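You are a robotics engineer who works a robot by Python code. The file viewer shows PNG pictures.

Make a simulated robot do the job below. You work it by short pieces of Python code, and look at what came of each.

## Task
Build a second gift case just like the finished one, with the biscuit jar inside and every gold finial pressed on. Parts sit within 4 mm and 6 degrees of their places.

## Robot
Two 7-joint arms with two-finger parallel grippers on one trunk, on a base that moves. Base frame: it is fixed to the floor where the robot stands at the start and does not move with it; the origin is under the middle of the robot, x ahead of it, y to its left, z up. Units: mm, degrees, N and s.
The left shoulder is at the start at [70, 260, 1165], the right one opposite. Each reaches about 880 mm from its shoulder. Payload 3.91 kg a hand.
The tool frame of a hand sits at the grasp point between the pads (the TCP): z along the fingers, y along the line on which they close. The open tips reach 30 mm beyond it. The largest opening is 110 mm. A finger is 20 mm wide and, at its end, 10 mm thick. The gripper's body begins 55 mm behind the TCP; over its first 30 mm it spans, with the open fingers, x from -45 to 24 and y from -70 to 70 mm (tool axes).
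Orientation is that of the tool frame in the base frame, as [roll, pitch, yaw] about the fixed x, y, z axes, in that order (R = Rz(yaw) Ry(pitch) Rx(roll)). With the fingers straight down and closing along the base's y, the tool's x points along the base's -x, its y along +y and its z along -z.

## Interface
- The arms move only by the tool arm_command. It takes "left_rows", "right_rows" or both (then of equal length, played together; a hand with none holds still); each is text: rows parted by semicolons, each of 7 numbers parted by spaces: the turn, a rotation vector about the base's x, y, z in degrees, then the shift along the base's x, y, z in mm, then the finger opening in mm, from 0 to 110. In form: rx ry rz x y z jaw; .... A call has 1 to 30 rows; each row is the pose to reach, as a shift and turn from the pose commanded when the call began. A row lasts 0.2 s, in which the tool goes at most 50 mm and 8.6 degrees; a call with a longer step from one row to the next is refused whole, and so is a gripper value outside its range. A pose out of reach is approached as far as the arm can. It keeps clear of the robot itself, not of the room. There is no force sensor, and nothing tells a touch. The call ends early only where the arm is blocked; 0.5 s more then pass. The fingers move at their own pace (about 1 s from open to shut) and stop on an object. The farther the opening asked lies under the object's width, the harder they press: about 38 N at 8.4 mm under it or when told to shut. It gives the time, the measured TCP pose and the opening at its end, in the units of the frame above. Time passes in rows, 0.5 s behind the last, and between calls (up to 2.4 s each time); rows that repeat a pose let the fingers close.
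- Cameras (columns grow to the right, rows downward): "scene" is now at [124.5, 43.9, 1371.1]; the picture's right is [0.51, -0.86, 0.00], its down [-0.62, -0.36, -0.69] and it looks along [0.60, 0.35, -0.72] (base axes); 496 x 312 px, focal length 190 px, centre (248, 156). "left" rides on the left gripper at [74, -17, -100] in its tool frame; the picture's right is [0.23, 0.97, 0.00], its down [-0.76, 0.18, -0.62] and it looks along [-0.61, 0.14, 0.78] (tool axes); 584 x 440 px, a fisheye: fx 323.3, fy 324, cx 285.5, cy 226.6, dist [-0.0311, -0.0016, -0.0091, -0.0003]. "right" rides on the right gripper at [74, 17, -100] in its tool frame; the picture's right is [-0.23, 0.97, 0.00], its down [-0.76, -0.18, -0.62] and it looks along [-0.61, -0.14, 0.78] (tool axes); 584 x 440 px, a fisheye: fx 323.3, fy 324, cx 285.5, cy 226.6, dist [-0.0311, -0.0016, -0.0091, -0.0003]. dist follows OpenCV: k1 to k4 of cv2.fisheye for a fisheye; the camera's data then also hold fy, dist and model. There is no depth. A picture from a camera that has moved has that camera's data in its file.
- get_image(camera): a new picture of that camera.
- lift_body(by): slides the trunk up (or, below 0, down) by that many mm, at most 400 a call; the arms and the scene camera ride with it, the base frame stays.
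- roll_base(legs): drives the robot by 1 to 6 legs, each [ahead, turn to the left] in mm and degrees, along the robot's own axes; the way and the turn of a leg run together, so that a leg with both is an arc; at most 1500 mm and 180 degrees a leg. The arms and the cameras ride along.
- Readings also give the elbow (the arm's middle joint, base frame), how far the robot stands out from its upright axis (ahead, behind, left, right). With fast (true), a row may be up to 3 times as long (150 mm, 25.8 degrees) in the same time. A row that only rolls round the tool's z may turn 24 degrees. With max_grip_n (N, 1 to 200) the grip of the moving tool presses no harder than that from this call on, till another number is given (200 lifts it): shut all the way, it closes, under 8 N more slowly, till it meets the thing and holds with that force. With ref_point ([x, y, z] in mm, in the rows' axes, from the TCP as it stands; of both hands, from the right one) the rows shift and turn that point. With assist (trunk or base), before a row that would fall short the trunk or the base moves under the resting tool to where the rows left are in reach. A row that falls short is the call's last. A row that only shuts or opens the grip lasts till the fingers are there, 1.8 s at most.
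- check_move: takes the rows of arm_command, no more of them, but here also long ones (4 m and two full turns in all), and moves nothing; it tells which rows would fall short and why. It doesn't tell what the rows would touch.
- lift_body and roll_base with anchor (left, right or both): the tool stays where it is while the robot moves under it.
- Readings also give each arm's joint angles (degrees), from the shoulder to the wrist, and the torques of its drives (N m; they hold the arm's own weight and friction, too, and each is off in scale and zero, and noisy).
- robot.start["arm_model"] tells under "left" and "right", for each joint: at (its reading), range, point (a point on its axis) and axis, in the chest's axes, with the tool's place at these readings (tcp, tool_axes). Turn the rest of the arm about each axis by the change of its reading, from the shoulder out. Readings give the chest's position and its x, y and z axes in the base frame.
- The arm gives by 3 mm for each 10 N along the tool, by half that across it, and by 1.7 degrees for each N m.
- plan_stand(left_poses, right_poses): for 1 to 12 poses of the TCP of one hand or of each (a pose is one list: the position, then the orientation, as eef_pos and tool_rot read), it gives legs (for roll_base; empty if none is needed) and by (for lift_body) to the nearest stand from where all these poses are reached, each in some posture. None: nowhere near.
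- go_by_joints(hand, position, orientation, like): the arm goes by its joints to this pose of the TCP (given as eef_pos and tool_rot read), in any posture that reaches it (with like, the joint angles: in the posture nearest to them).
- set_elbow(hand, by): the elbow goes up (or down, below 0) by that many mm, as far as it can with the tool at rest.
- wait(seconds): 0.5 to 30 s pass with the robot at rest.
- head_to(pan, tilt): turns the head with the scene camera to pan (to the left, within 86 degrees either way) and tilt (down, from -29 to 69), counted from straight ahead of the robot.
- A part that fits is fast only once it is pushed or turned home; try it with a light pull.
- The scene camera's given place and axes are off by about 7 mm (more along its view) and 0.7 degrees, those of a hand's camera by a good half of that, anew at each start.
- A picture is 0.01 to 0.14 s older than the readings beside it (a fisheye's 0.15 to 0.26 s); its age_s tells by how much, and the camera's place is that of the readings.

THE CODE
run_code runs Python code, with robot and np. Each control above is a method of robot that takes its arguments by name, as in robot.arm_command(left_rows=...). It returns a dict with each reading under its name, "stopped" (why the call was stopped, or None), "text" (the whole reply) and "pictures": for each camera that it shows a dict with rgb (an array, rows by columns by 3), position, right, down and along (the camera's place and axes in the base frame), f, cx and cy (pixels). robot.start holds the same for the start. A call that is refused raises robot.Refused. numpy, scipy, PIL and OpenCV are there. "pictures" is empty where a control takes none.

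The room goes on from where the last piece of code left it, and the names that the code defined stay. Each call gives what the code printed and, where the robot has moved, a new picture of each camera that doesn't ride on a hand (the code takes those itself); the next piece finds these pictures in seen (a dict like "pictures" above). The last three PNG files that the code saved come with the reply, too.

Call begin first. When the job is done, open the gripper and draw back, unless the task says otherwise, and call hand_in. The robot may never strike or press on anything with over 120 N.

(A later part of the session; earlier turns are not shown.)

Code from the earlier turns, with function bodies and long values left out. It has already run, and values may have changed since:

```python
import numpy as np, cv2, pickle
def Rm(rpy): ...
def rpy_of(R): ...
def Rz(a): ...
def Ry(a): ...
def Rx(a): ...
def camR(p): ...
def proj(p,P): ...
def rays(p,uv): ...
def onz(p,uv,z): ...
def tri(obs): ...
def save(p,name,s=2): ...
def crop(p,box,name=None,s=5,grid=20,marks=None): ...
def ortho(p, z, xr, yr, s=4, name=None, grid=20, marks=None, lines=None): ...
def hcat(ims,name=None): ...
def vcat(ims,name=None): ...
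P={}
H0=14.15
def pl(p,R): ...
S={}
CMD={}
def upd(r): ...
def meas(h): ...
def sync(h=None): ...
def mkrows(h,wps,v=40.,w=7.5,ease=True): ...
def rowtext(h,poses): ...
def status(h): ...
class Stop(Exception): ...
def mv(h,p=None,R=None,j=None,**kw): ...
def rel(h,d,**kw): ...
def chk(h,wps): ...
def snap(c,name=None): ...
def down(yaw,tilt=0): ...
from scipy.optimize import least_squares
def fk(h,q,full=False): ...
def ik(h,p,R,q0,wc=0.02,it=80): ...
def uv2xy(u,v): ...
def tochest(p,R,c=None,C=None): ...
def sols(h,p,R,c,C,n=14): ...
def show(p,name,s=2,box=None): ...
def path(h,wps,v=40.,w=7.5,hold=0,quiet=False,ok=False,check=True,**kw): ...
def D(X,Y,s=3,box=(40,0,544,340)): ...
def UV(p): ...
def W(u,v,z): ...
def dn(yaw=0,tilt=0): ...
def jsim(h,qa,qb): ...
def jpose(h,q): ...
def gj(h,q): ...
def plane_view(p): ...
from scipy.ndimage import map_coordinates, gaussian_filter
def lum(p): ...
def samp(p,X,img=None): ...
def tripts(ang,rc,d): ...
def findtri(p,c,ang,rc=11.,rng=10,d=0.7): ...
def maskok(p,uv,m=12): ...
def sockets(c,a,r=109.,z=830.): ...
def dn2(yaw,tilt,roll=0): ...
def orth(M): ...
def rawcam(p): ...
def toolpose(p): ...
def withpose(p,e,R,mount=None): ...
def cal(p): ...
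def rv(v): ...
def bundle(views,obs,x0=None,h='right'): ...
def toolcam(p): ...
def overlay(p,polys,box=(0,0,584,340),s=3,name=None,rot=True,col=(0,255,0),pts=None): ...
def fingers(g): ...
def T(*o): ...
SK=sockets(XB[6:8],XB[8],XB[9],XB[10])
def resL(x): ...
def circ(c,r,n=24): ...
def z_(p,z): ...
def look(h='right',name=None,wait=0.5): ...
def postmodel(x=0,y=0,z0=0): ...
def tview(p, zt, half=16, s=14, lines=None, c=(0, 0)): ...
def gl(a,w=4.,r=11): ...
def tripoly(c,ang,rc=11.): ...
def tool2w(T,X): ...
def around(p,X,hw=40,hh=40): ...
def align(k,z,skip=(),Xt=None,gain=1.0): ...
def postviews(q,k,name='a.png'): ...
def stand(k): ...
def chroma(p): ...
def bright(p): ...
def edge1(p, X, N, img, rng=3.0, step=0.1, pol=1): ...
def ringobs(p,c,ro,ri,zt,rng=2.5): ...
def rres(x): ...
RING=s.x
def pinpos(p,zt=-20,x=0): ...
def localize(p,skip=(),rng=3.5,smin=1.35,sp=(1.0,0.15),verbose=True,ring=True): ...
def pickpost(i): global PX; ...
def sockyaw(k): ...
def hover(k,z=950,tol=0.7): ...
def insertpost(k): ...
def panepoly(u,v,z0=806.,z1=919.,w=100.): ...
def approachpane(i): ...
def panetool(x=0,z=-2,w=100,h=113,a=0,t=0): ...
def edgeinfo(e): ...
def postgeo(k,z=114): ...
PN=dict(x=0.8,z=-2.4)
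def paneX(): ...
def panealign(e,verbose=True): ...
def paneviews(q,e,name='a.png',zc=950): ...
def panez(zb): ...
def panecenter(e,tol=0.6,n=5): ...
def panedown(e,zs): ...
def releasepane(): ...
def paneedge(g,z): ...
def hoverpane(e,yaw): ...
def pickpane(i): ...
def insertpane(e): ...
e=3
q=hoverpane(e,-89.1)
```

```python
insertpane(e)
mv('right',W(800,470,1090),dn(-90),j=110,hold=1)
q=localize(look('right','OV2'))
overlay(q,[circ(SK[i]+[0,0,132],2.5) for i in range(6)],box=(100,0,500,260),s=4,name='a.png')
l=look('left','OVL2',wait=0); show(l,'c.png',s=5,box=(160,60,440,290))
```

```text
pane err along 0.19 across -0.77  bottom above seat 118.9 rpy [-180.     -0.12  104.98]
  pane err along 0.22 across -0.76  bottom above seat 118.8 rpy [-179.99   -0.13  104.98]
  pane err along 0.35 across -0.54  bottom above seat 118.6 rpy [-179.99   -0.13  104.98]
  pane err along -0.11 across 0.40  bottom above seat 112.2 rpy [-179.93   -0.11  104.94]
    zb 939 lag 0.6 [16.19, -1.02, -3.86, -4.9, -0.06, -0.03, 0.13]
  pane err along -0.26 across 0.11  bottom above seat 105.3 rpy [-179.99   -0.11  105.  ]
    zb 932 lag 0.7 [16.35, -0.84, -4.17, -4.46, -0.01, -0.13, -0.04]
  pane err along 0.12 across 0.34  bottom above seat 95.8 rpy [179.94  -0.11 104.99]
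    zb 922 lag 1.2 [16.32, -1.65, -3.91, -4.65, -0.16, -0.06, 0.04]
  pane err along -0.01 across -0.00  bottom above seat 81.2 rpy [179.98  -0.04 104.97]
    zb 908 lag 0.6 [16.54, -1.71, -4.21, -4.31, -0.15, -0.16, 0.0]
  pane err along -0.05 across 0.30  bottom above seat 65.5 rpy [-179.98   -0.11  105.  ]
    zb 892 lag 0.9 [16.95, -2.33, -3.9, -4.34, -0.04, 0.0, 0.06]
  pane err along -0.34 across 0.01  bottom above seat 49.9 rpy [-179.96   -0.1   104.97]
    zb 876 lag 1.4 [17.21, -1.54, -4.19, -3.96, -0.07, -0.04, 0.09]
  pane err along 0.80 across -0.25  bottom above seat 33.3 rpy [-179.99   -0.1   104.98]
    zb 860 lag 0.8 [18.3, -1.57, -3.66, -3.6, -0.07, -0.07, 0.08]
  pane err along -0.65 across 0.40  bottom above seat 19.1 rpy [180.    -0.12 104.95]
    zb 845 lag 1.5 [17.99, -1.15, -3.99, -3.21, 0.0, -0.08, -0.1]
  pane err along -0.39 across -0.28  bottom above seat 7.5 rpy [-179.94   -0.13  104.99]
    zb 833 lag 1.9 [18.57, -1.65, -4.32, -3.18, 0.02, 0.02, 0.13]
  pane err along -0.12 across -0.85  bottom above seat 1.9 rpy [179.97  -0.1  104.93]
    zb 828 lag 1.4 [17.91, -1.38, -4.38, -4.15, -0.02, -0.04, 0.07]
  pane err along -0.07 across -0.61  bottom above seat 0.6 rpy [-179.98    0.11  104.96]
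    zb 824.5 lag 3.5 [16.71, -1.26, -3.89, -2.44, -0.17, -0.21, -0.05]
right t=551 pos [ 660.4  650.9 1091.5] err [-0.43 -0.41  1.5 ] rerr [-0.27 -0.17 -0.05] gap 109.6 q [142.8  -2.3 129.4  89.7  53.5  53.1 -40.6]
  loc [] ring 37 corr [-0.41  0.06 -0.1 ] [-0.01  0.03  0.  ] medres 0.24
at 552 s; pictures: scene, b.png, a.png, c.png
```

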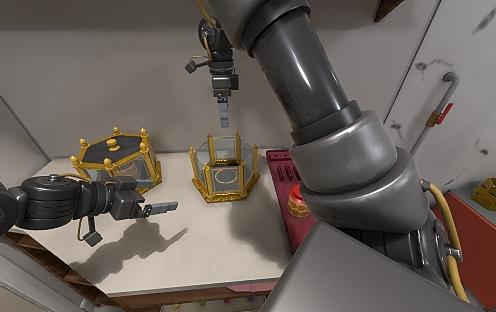

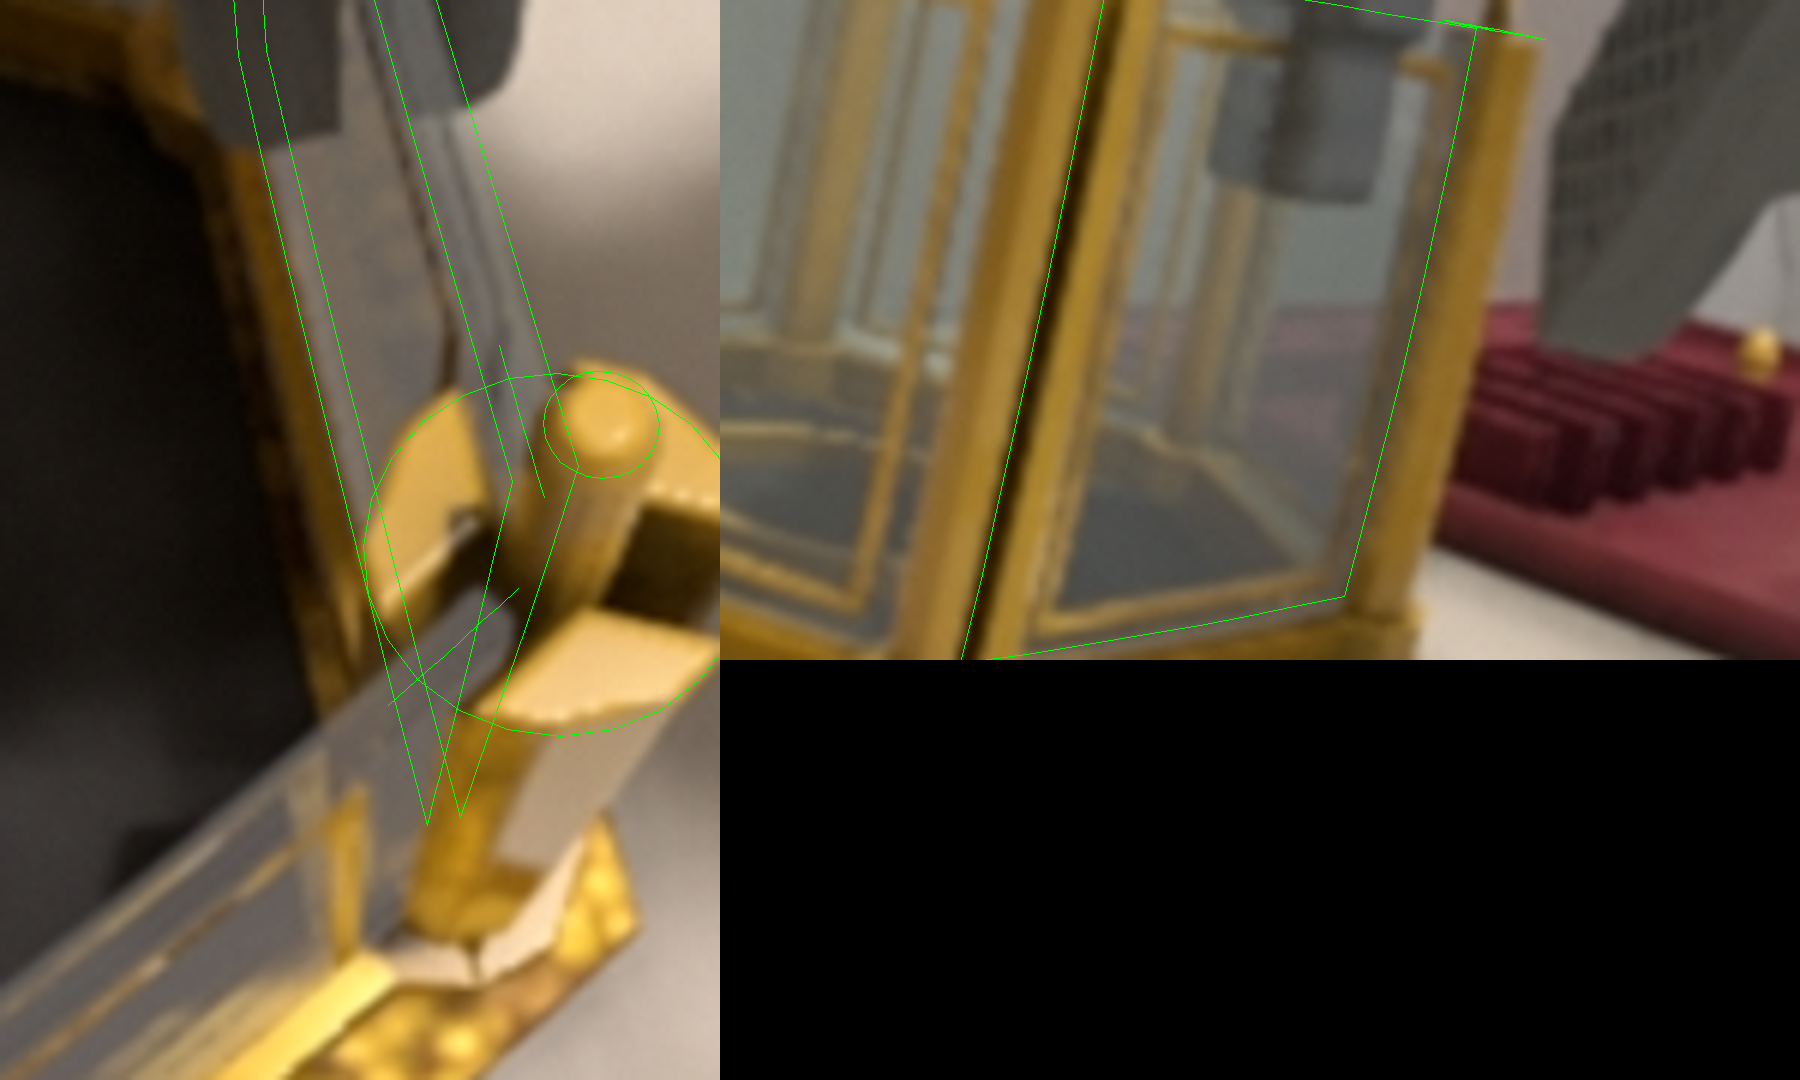

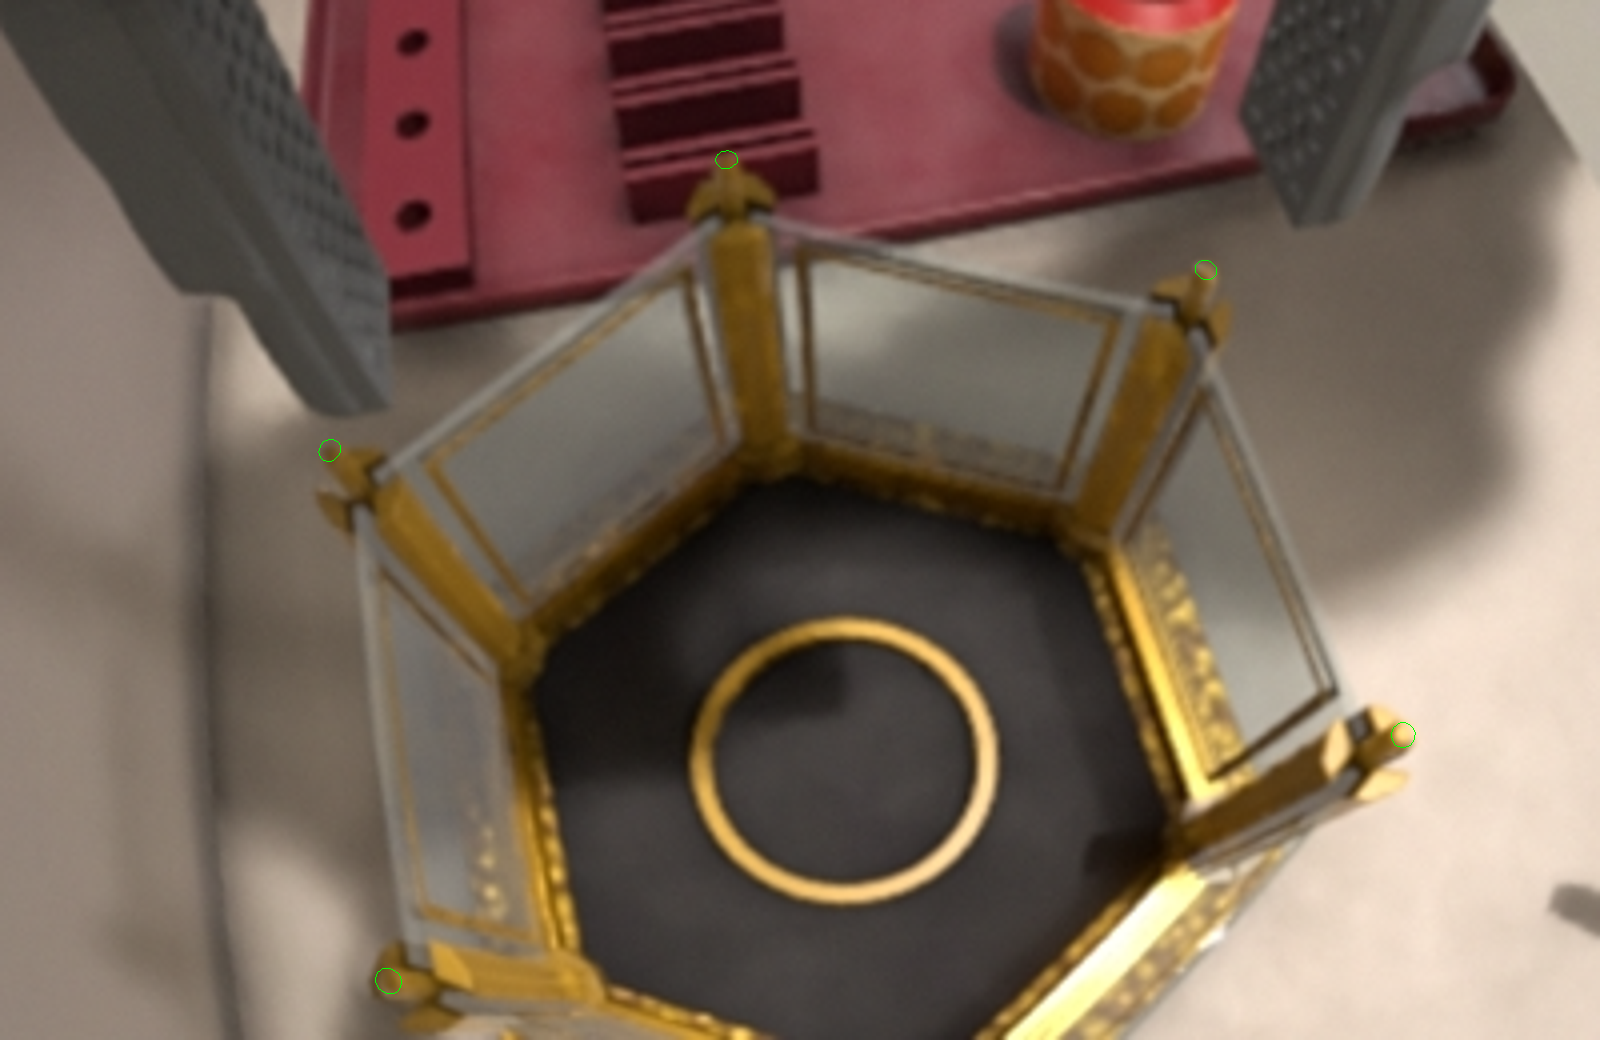

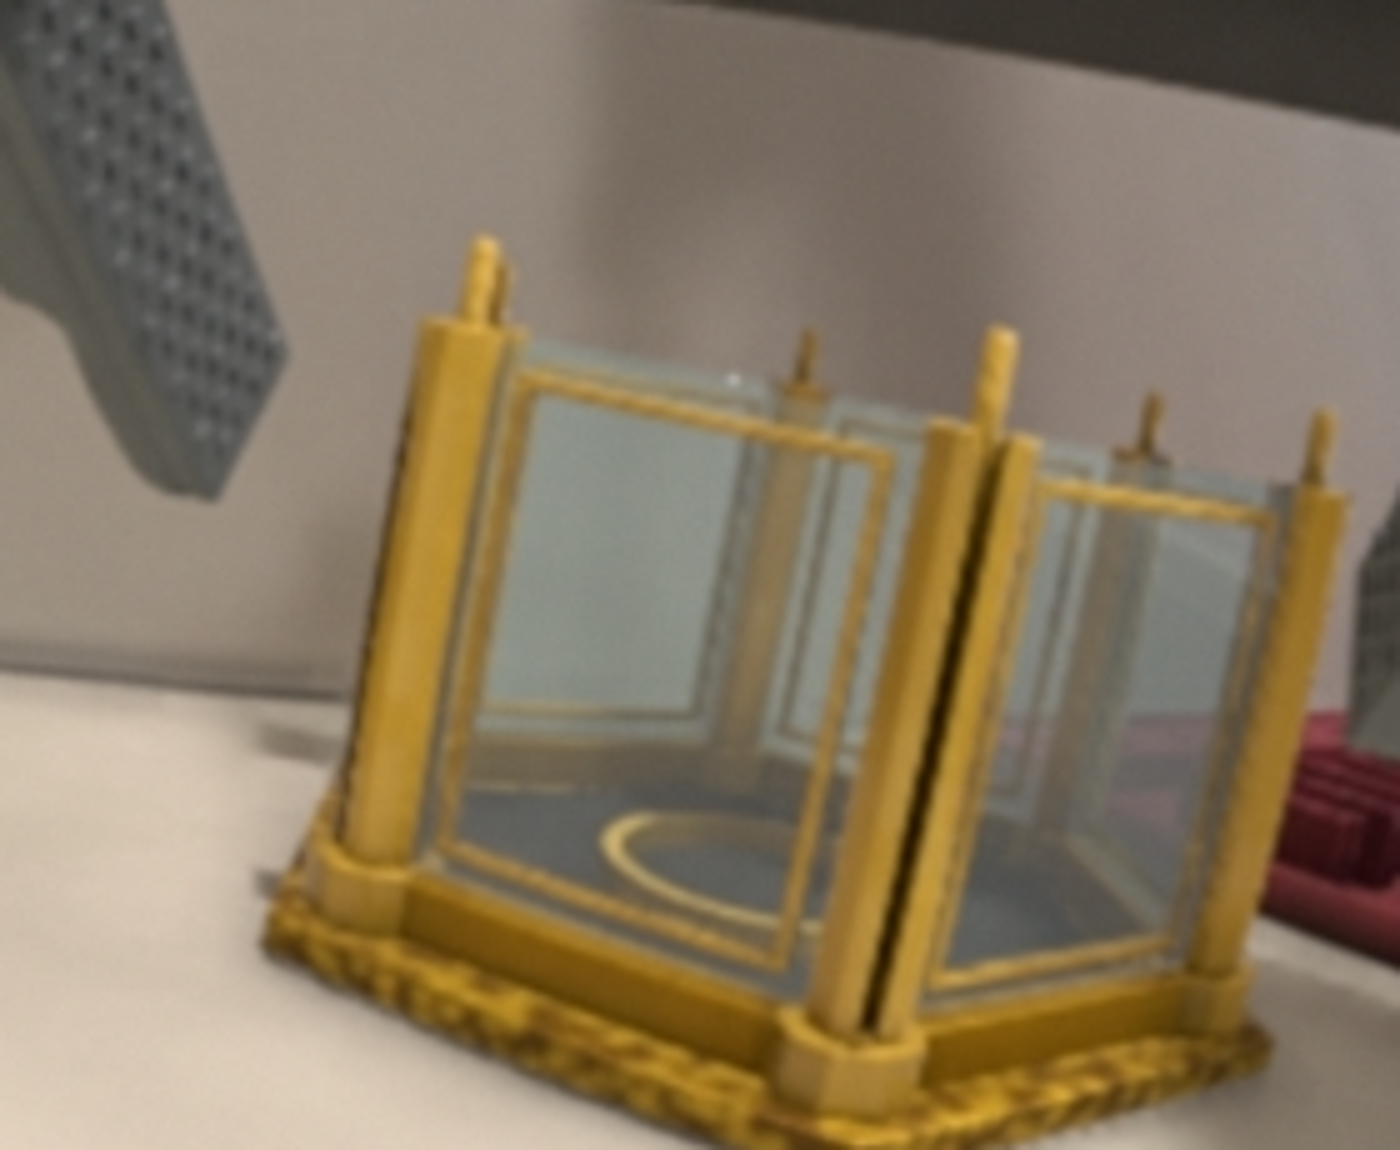

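```python
c=np.array(S['chest position']); C=np.array(S['chest axes']).T
q0=np.array(S['right_joint angles']); print(UV(c+C@np.array([69.8,-260.4,0])))
for back in (0,150):
  cc=c-C[:,0]*back
  print('--- back',back,UV(cc))
  for name,u,v,z in [('jar',637,236,900),('jar up',637,236,1080),('lid',603,39,850),('lid up',603,39,1020),('f1',523,255,835),('f2',483,198,835),('f3',536,184,835),('f5',845,-38,835),('plate c',803,481,915),('plate c up',803,481,1080),('pin far',897,537,985),('pin near',708,425,985)]:
    pc,Rc=tochest(W(u,v,z),dn(-150),cc,C); q,e,m,el=ik('right',pc,Rc,[140,10,120,110,45,35,0])
    print('   %-12s'%name,q.round(0),'err',round(e),'margin',round(m),UV(C@el+cc).round(0))
```

```text
[ 354.13  278.19 1096.83]
--- back 0 [ 119.49  410.96 1096.9 ]
   jar          [132.  11. 107. 143.  43.   6. -46.] err 0 margin 1 [ 624.  404. 1333.]
   jar up       [144.  -7.  84. 134.  53.  44. -40.] err 0 margin 10 [ 497.  447. 1406.]
   lid          [134.  45.  87. 130.  48.   5. -73.] err 0 margin 14 [ 684.  200. 1268.]
   lid up       [145.  25.  65. 127.  52.  33. -70.] err 0 margin 17 [ 611.  273. 1377.]
   f1           [134.  25. 125. 144.  28. -27. -54.] err 175 margin 0 [ 660.  327. 1317.]
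   f2           [149.  40. 102. 144.  27. -30. -79.] err 211 margin 0 [ 646.  194. 1325.]
   f3           [142.  38. 108. 144.  28. -21. -70.] err 114 margin 0 [ 663.  225. 1311.]
   f5           [129.  59. 105.  68.  48.  35. -32.] err 0 margin 36 [ 693.  140. 1199.]
   plate c      [121.  -6. 125.  96.  56.  27.  16.] err 0 margin 17 [ 580.  525. 1276.]
   plate c up   [139.  -3. 126.  87.  61.  50.  24.] err 0 margin 20 [ 542.  465. 1369.]
   pin far      [120.  10. 136.  56.  63.  52.  40.] err 0 margin 11 [ 646.  455. 1263.]
   pin near     [137. -13. 122. 121.  50.  29.  -0.] err 0 margin 10 [ 501.  511. 1359.]
--- back 150 [  14.34  303.98 1096.93]
   jar          [124.   0. 116. 121.  51.  17. -13.] err 0 margin 23 [ 495.  381. 1295.]
   jar up       [144.  -6. 108. 112.  56.  45.  -6.] err 0 margin 17 [ 406.  343. 1397.]
   lid          [124.  28. 106. 123.  47.   8. -45.] err 0 margin 21 [ 584.  219. 1269.]
   lid up       [140.  14.  87. 121.  52.  34. -43.] err 0 margin 23 [ 495.  249. 1375.]
   f1           [118.  -6. 125. 142.  49.  -5. -20.] err 0 margin 2 [ 482.  424. 1258.]
   f2           [123.   8. 127. 144.  40. -14. -36.] err 63 margin 0 [ 531.  345. 1283.]
   f3           [118.   7. 119. 142.  48.  -5. -34.] err 0 margin 2 [ 538.  357. 1260.]
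   f5           [115.  57. 127.  46.  49.  47. -11.] err 0 margin 20 [ 609.   67. 1158.]
   plate c      [108.  12. 143.  39.  62.  55.  48.] err 0 margin 4 [ 568.  356. 1188.]
   plate c up   [126.  15. 147.  41.  38.  82.  32.] err 117 margin 0 [ 547.  309. 1288.]
   pin far      [100.  16. 147.   2.   0.  96.   0.] err 172 margin 0 [ 587.  340. 1135.]
   pin near     [126.  -6. 128.  85.  60.  39.  28.] err 0 margin 17 [ 461.  407. 1307.]
at 552 s; pictures: none, as the robot has not moved
```

```python
r=upd(robot.roll_base(legs=[[-70,0]])); print(r['stopped'],UV(S['chest position'])); sync()
TV=[]
for u,v,z,y in [(700,300,1060,-130),(680,200,1020,-160),(640,60,1020,-150),(620,150,1020,-90),(720,20,1020,-60)]:
    try: mv('right',W(u,v,z),dn(y),hold=1)
    except Stop as ex: print(ex); continue
    TV.append(look('right',f'T{len(TV)}'))
def ouv(p,z,ur,vr,s=2,name=None,grid=20,lines=None,marks=None):
    q=dict(p); Rr=Rz(-H0); q['position']=Rr@p['position']
    for k_ in ('right','down','along'): q[k_]=Rr@p[k_]
    return ortho(q,z,ur,vr,s=s,name=name,grid=grid,lines=None if lines is None else [[UV(x) for x in L] for L in lines],marks=None if marks is None else [UV(x) for x in marks])
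ims=[show(p,None,s=1,box=(0,0,584,340)) for p in TV]
vcat([hcat(ims[i:i+3]) for i in range(0,len(ims),3)],'a.png')
```

```text
None [  71.47  363.25 1096.2 ]
right t=555 pos [ 603.7  461.8 1059.4] err [-1.72 -0.22 -0.6 ] rerr [-0.04 -0.09  0.15] gap 109.6 q [146.9  -3.5 117.3 113.7  43.9  43.  -29.1]
right t=558 pos [ 607.4  361.  1020.2] err [-3.08  0.83  0.2 ] rerr [-0.3  -0.09  0.05] gap 109.6 q [146.8   4.4 108.7 122.   37.4  35.6 -18.9]
right t=560 pos [ 602.3  214.7 1020.5] err [-3.61  0.07  0.5 ] rerr [-0.14  0.   -0.05] gap 109.6 q [152.7  16.2  90.6 122.4  33.9  35.6 -52.2]
right t=562 pos [ 563.4  295.5 1019.1] err [-1.12 -1.51 -0.9 ] rerr [-0.12  0.07  0.05] gap 109.6 q [ 147.7    4.9   96.   132.    38.4   32.8 -104.2]
right t=565 pos [ 691.2  194.6 1018.7] err [-2.07 -0.81 -1.3 ] rerr [0.07 0.21 0.05] gap 109.6 q [ 149.4   26.5   91.8  102.3   41.8   41.9 -131.8]
at 565 s; pictures: scene, a.png
```

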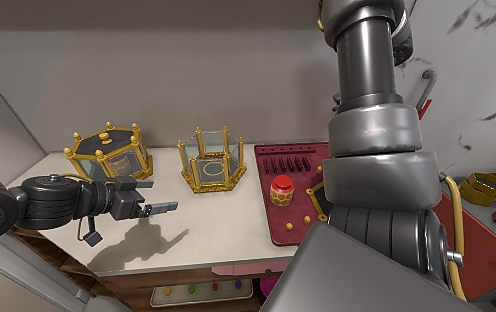

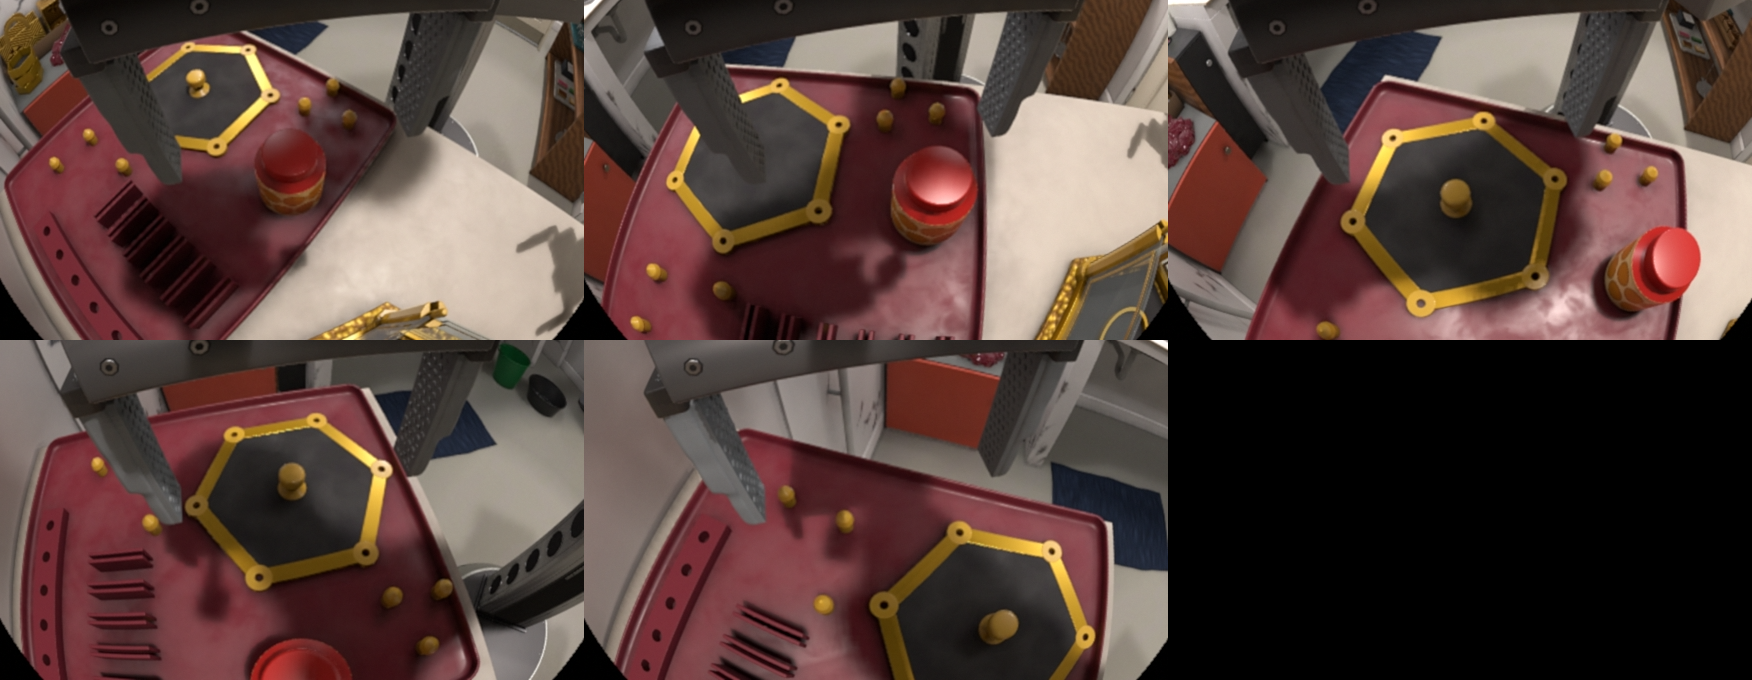

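```python
def O(i,X,Y): return (TV[i],(584-X-.5,340-Y-.5))
print('cap top',UV(tri([O(0,290,151),O(1,941-584,181),O(2,1676-1168,257)])[0]))
J=dict(u=638,v=237,rb=34,rc=25,zb=806,zs=868,zc=876,zt=890)
def jarmodel(J,c=None):
    c=W(J['u'],J['v'],0) if c is None else c
    return [circ(z_(c,J['zb']),J['rb'],36),circ(z_(c,J['zs']),J['rb'],36),circ(z_(c,J['zc']),J['rc'],36),circ(z_(c,J['zt']),J['rc'],36)]
hcat([overlay(p,jarmodel(J),box=around(p,W(638,237,850),60,65),s=5) for p in TV[:3]],'a.png')
lh=[[(216,147),(818-584,211),(1536-1168,276),(259,577-340)],[(271,95),(838-584,124),(1555-1168,179),(366,552-340)]]
for L in lh: print('hole',UV(tri([O(i,*xy) for i,xy in enumerate(L)])[0]))
print('knob top',UV(tri([O(0,195,77),O(2,1455-1168,192),O(3,291,474-340),O(4,1004-584,623-340)])[0]))
ouv(TV[2],814,(460,760),(-110,190),s=4,name='b.png')
```

```text
cap top [634.46 244.49 885.3 ]
hole [651.14 134.43 813.56]
hole [541.04 133.5  813.69]
knob top [597.34  38.26 839.15]
at 565 s; pictures: a.png, b.png
```

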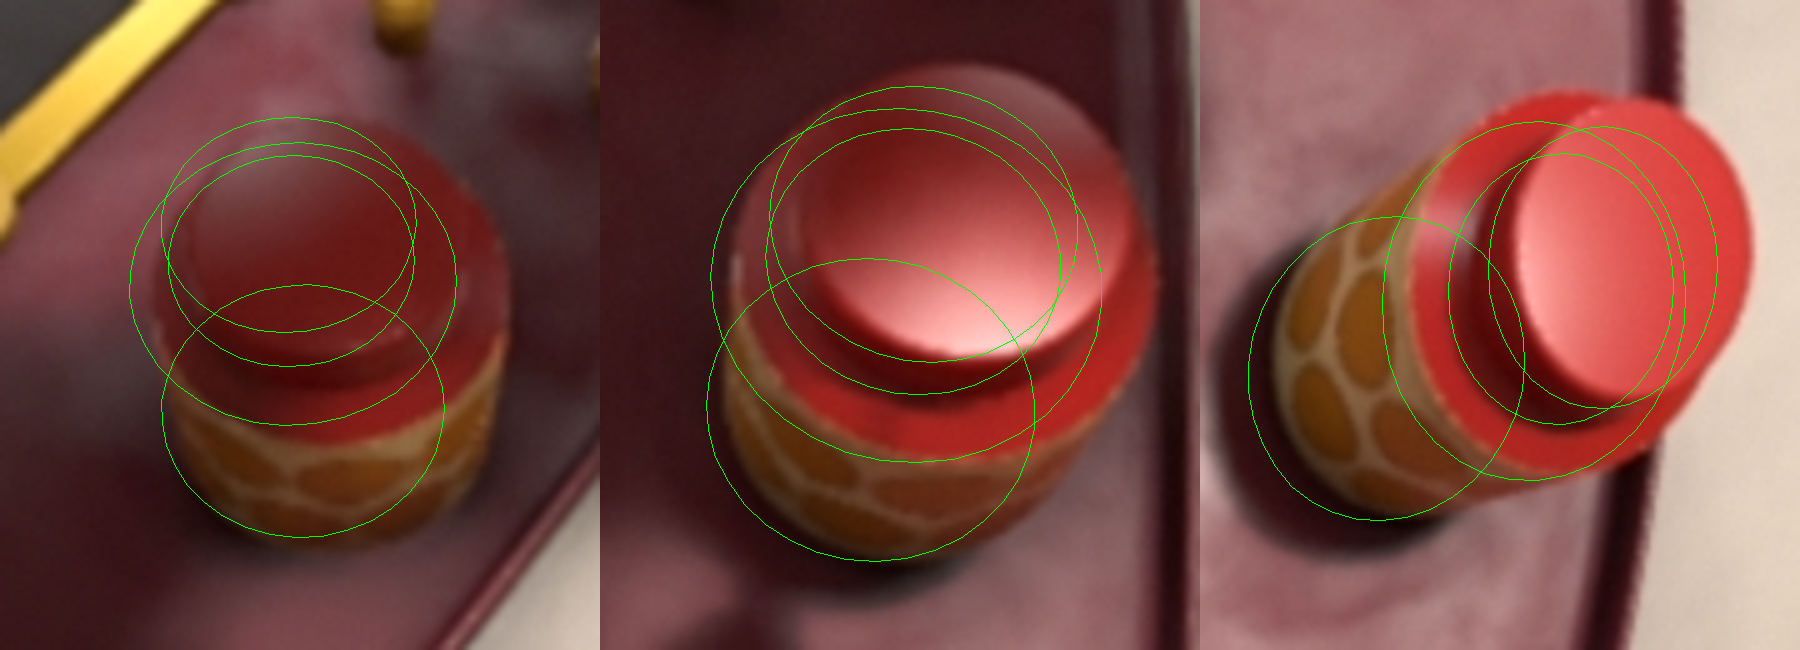

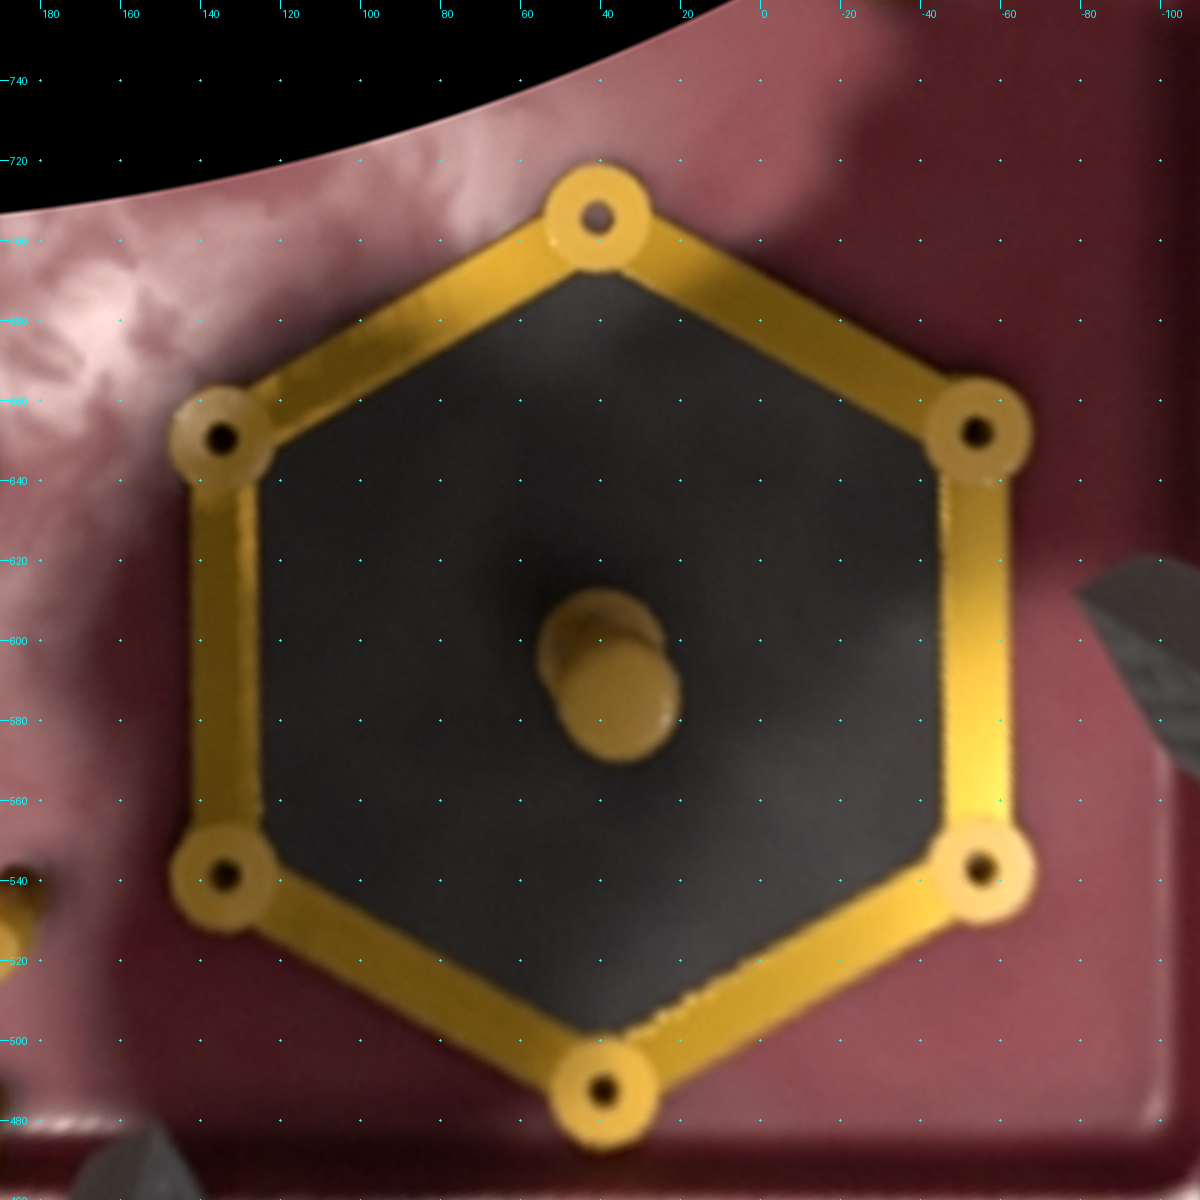

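```python
J=dict(u=634.5,v=244.3,rb=35.5,rc=26.5,zb=806,zs=866,zc=873,zt=887)
hcat([overlay(p,jarmodel(J),box=around(p,W(634,244,850),60,65),s=5) for p in TV[:3]],'a.png')
lo=cal(P['LO']); l2=localize(cal(P['IL0']),smin=0.6,sp=(1.5,.3))
hcat([overlay(x,jarmodel(J),box=around(x,W(634,244,850),50,50),s=7) for x in (cal(P['C4']),cal(P['LV1']))],'b.png')
```

```text
loc [] ring 21 corr [ 0.39 -0.04  0.31] [ 0.04 -0.09  0.04] medres 0.47
at 565 s; pictures: a.png, b.png
```

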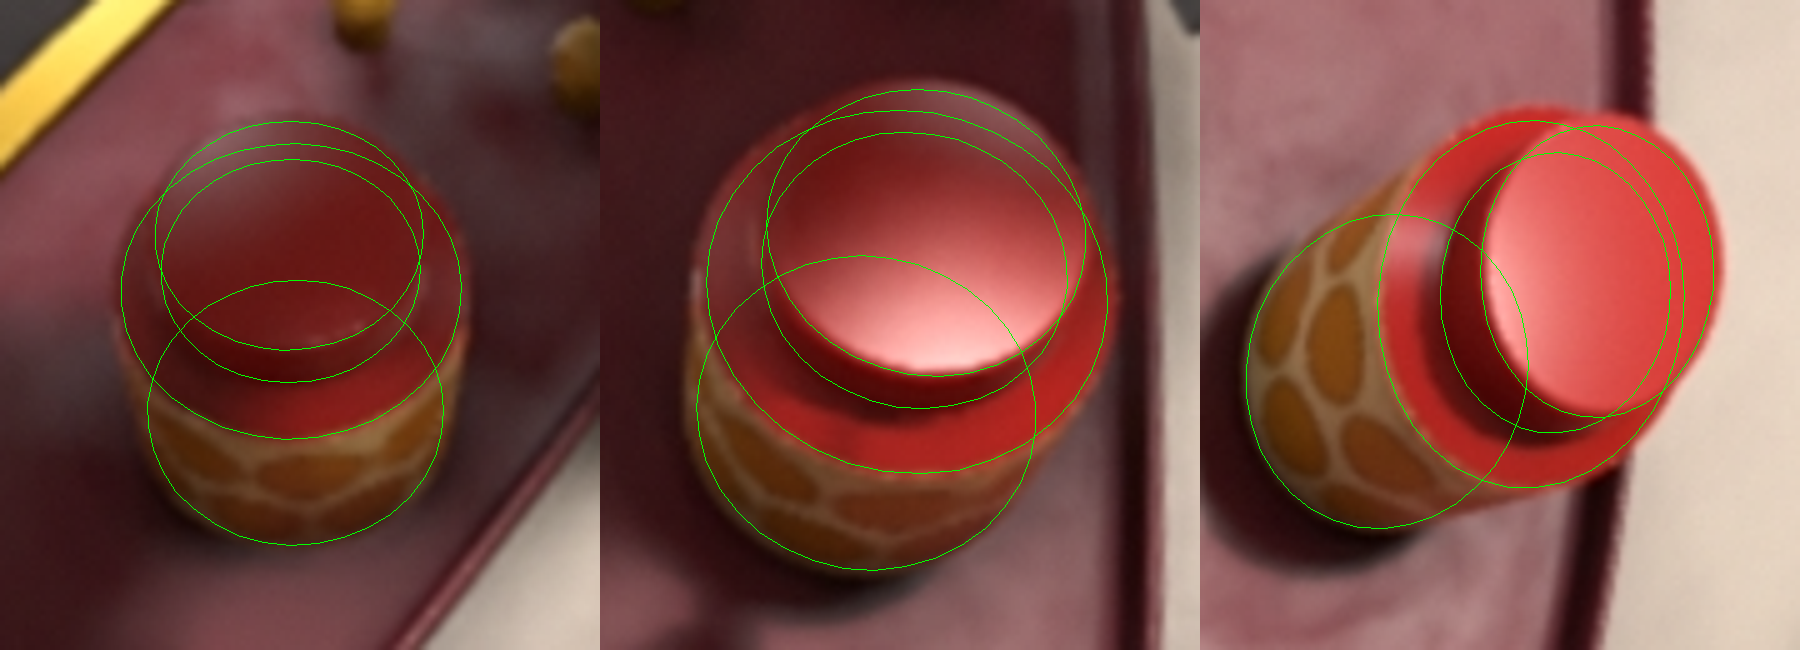

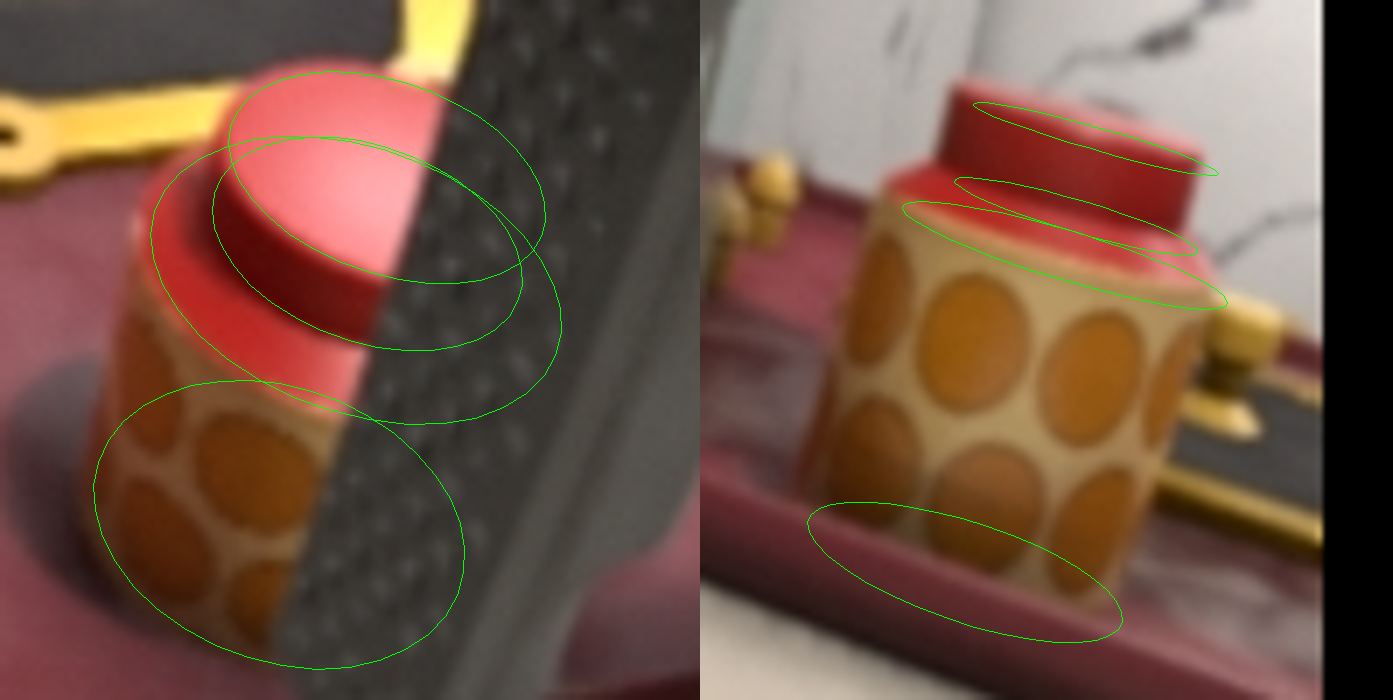

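```python
J=dict(u=634.5,v=244.5,rb=37,rc=27,zb=806,zs=866,zc=873,zt=889.5)
JY=-120
path('right',[(W(680,130,1020),dn(-100),80),(W(J['u'],J['v'],980),dn(JY),80)],hold=1)
p=look('right'); d=W(J['u'],J['v'],0)-p['tool'][0]; print(UV(-d))
mv('right',z_(CMD['right'][0]+d*.6,925),v=15,hold=1); p1=look('right','J1')
mv('right',z_(CMD['right'][0],904.5),v=8,hold=1); p2=look('right','J2'); print(UV(p2['tool'][0]))
hcat([overlay(x,jarmodel(J),box=(190,80,400,290),s=4) for x in (p1,p2)],'a.png')
```

```text
right t=568 pos [553.5 389.2 980.6] err [-1.98 -2.99  0.6 ] rerr [-0.08 -0.29  0.05] gap 79.5 q [144.4  -0.4 114.  133.7  36.   25.1 -58.4]
[ -2.75  -2.3  981.05]
right t=570 pos [553.7 392.  925. ] err [-3.04 -1.94  0.  ] rerr [-0.08 -0.29  0.05] gap 79.5 q [137.5   4.3 118.3 134.8  35.9  14.9 -58.7]
right t=571 pos [554.8 392.4 902.4] err [-1.94 -1.54 -2.1 ] rerr [-0.18 -0.26  0.05] gap 79.5 q [134.5   5.9 119.8 135.1  36.3  11.1 -58.9]
[633.38 244.25 902.67]
at 572 s; pictures: scene, a.png
```

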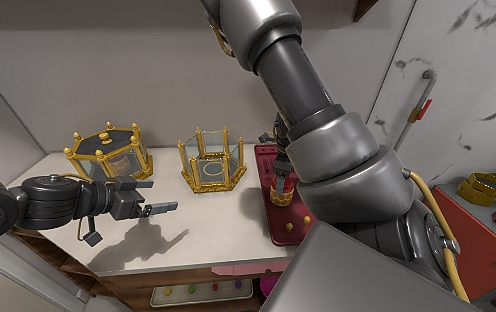

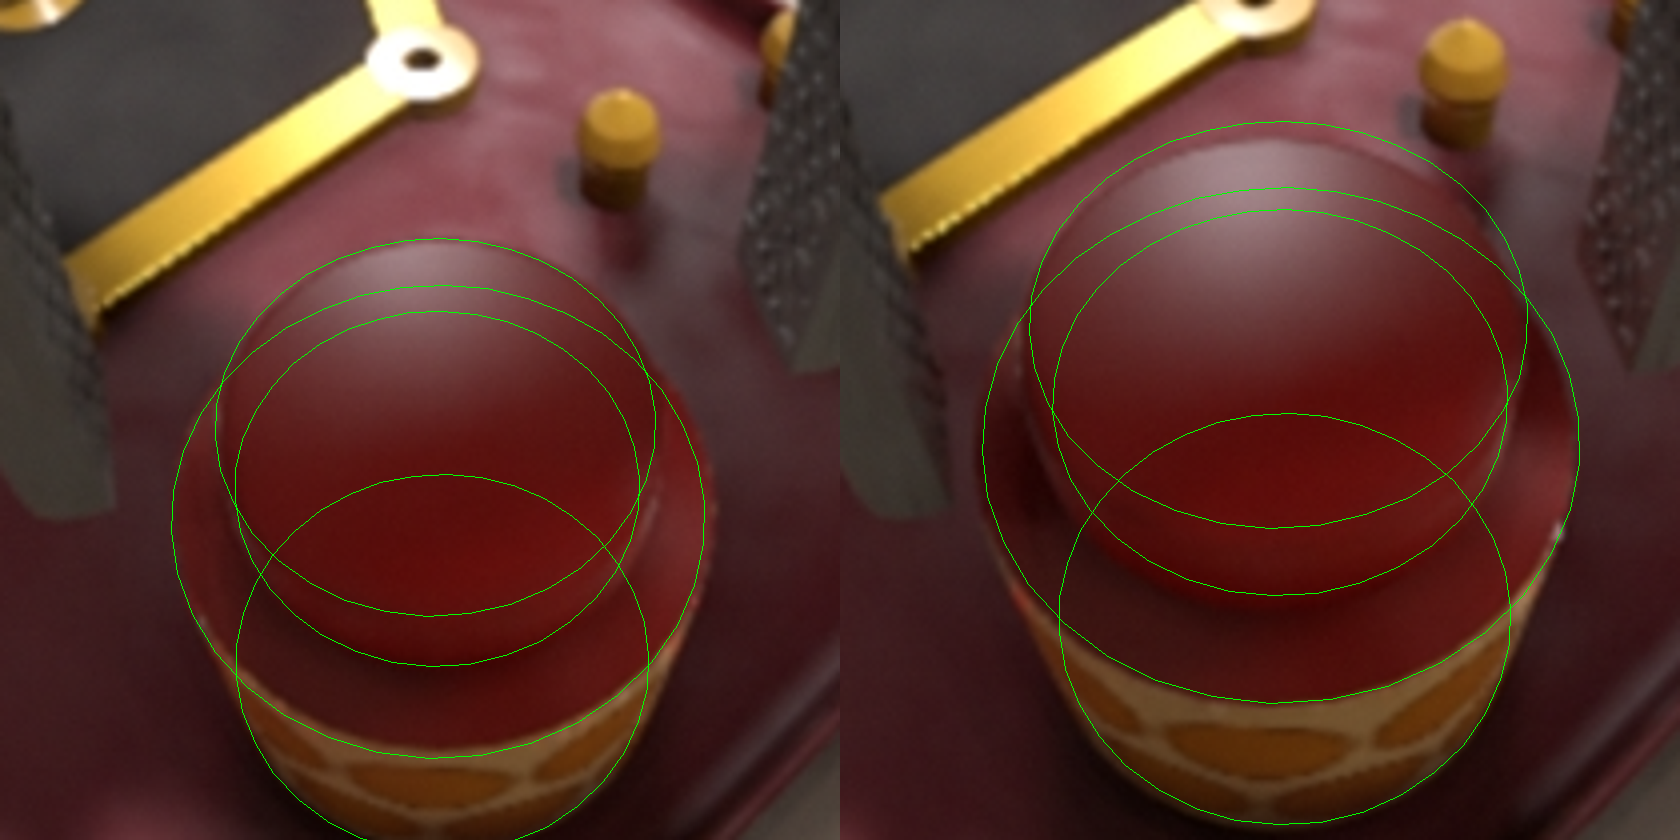

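```python
rel('right',W(0.7,0,1.8),hold=1)
mv('right',None,None,j=0,hold=2); g=look('right','J3'); print(UV(g['tool'][0]))
rel('right',[0,0,30],v=5,hold=1); h_=look('right','J4')
def jartool(x,y,z): return [circ([x,y,z],37,36),circ([x,y,z-60],37,36),circ([x,y,z-67],27,36),circ([x,y,z-83.5],27,36)]
def fitjar(p,z):
    q=toolcam(p); a=np.radians(np.arange(-50,60,5)); N=np.c_[np.cos(a),np.sin(a),0*a]; X=np.array([0,0,z-60])+37*N
    img=gaussian_filter(p['rgb'][...,1].astype(np.float32),.5)
    t,s=edge1(q,X,N,img,rng=4,pol=-1); A=np.c_[N[:,:2]]; sol=np.linalg.lstsq(A[s>3],t[s>3],rcond=None)[0]; print(sol,(t-A@sol).round(1)); return sol
zj=g['tool'][0][2]-806
s1=fitjar(g,zj); s2=fitjar(h_,zj)
hcat([overlay(toolcam(x),jartool(*s_,zj),box=(190,50,400,290),s=4) for x,s_ in ((g,s1),(h_,s2))],'a.png')
```

```text
right t=572 pos [554.9 393.4 905.6] err [-2.52 -0.71 -0.7 ] rerr [-0.08 -0.29  0.05] gap 79.5 q [134.7   5.9 119.6 134.8  36.3  11.5 -58.7]
right t=573 pos [555.1 393.5 905.8] err [-2.32 -0.61 -0.5 ] rerr [-0.15 -0.17  0.05] gap 54.5 q [134.6   5.9 119.6 134.7  36.4  11.7 -58.7]
[634.18 244.48 905.78]
right t=575 pos [555.1 391.2 935.3] err [-2.32 -2.91 -1.  ] rerr [-0.05 -0.19  0.05] gap 54.5 q [138.9   3.6 117.6 134.4  35.8  16.9 -58.5]
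[-0.64 -0.4 ] [-0.3 -0.   0.   0.2  0.1  0.   0.1  0.   0.1  0.  -0.1 -0.  -0.1 -0.1  0.   0.   0.1  0.1  0.1 -0.1 -0.2 -0. ]
[-0.64 -0.43] [-0.2 -0.2  0.1  0.2  0.   0.   0.1  0.   0.1  0.  -0.1 -0.  -0.1 -0.1  0.1  0.1 -0.   0.1  0.1 -0.  -0.2  0. ]
at 576 s; pictures: scene, a.png
```

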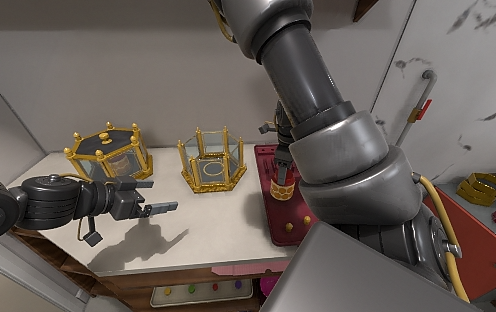

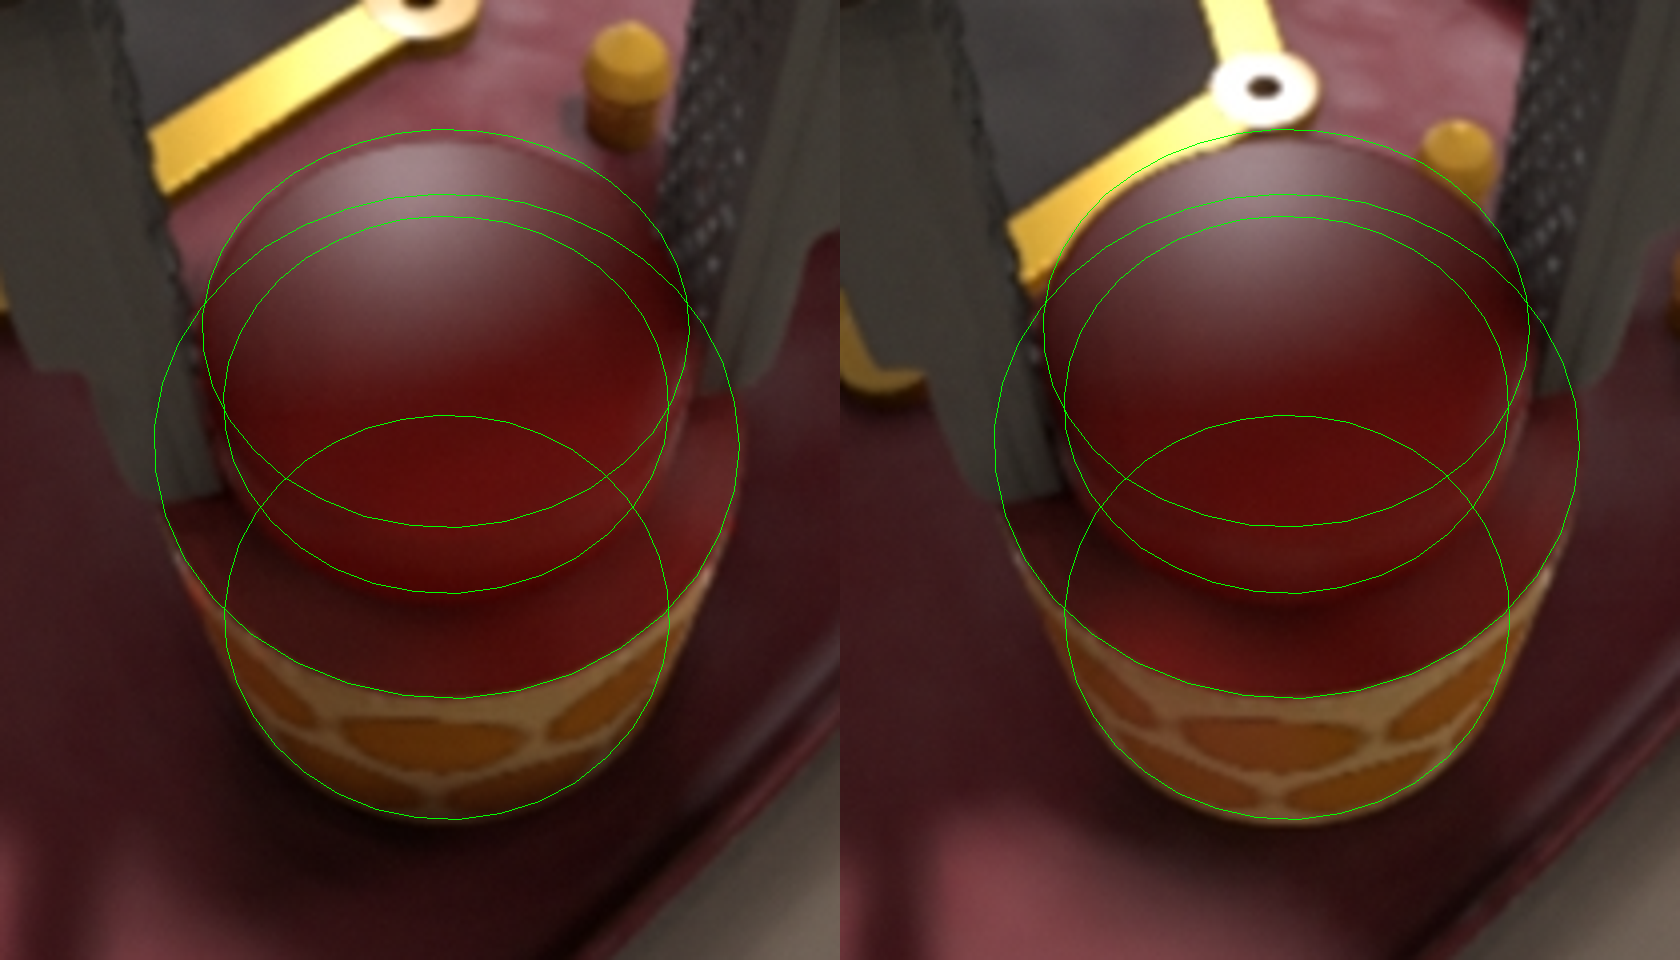

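```python
JX=np.array([-0.3,-0.3,zj]); RC=np.array([RING[0],RING[1],RING[4]])
path('right',[(z_(CMD['right'][0],1080),None),(z_(RC,1080),dn(JY))],v=25,hold=1)
def jaralign():
    p=look('right')
    e_,R_=p['tool']; ro=ringobs(p,RING[:2],RING[2],RING[3],RING[4],rng=2.5)
    # drop edges hidden by the jar
    hull=cv2.convexHull(proj(toolcam(p),np.concatenate(jartool(*JX)[:2])).astype(np.float32))
    ro=[o for o in ro if cv2.pointPolygonTest(hull,tuple(map(float,o[1])),True)<-2.5]
    pol=np.array([o[0] for o in ro]); ruv=[o[1] for o in ro]
    def res(x):
        q=withpose(p,e_+x[:3],rv(x[3:])@R_)
        rr=(np.linalg.norm(onz(q,ruv,RING[4])[:,:2]-RING[:2],axis=1)-np.where(pol>0,RING[2],RING[3]))/.5 if ro else []
        return np.r_[rr,x[:3]/[1,1,.6],x[3:]/.12]
    s=least_squares(res,np.zeros(6),loss='soft_l1',f_scale=1.5); q=withpose(p,e_+s.x[:3],rv(s.x[3:])@R_)
    X=tool2w(q['tool'],JX)[0]; d=RC-X; print('  n',len(ro),'corr',UV(s.x[:3]),'jar err uv',UV(-d),'lag %.1f'%(q['tool'][0][2]-CMD['right'][0][2]))
    return q,d
def jarview(q,name='a.png'):
    return overlay(q,[circ(RC,RING[2],36),circ(RC,RING[3],36),tool2w(q['tool'],jartool(*JX)[0])]+[circ(SK[i]+[0,0,132],2.5) for i in range(6)],box=(130,0,470,260),s=4,name=name)
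q,d=jaralign(); jarview(q)
```

```text
right t=580 pos [ 657.9  660.  1079.9] err [-3.02 -3.16 -0.1 ] rerr [-0.05 -0.19  0.05] gap 54.5 q [134.1   4.5 136.2  67.7  60.9  58.6   6.4]
  n 22 corr [ 0.07  0.17 -0.37] jar err uv [ -3.05  -2.4  157.77] lag -1.0
at 581 s; pictures: scene, a.png
```

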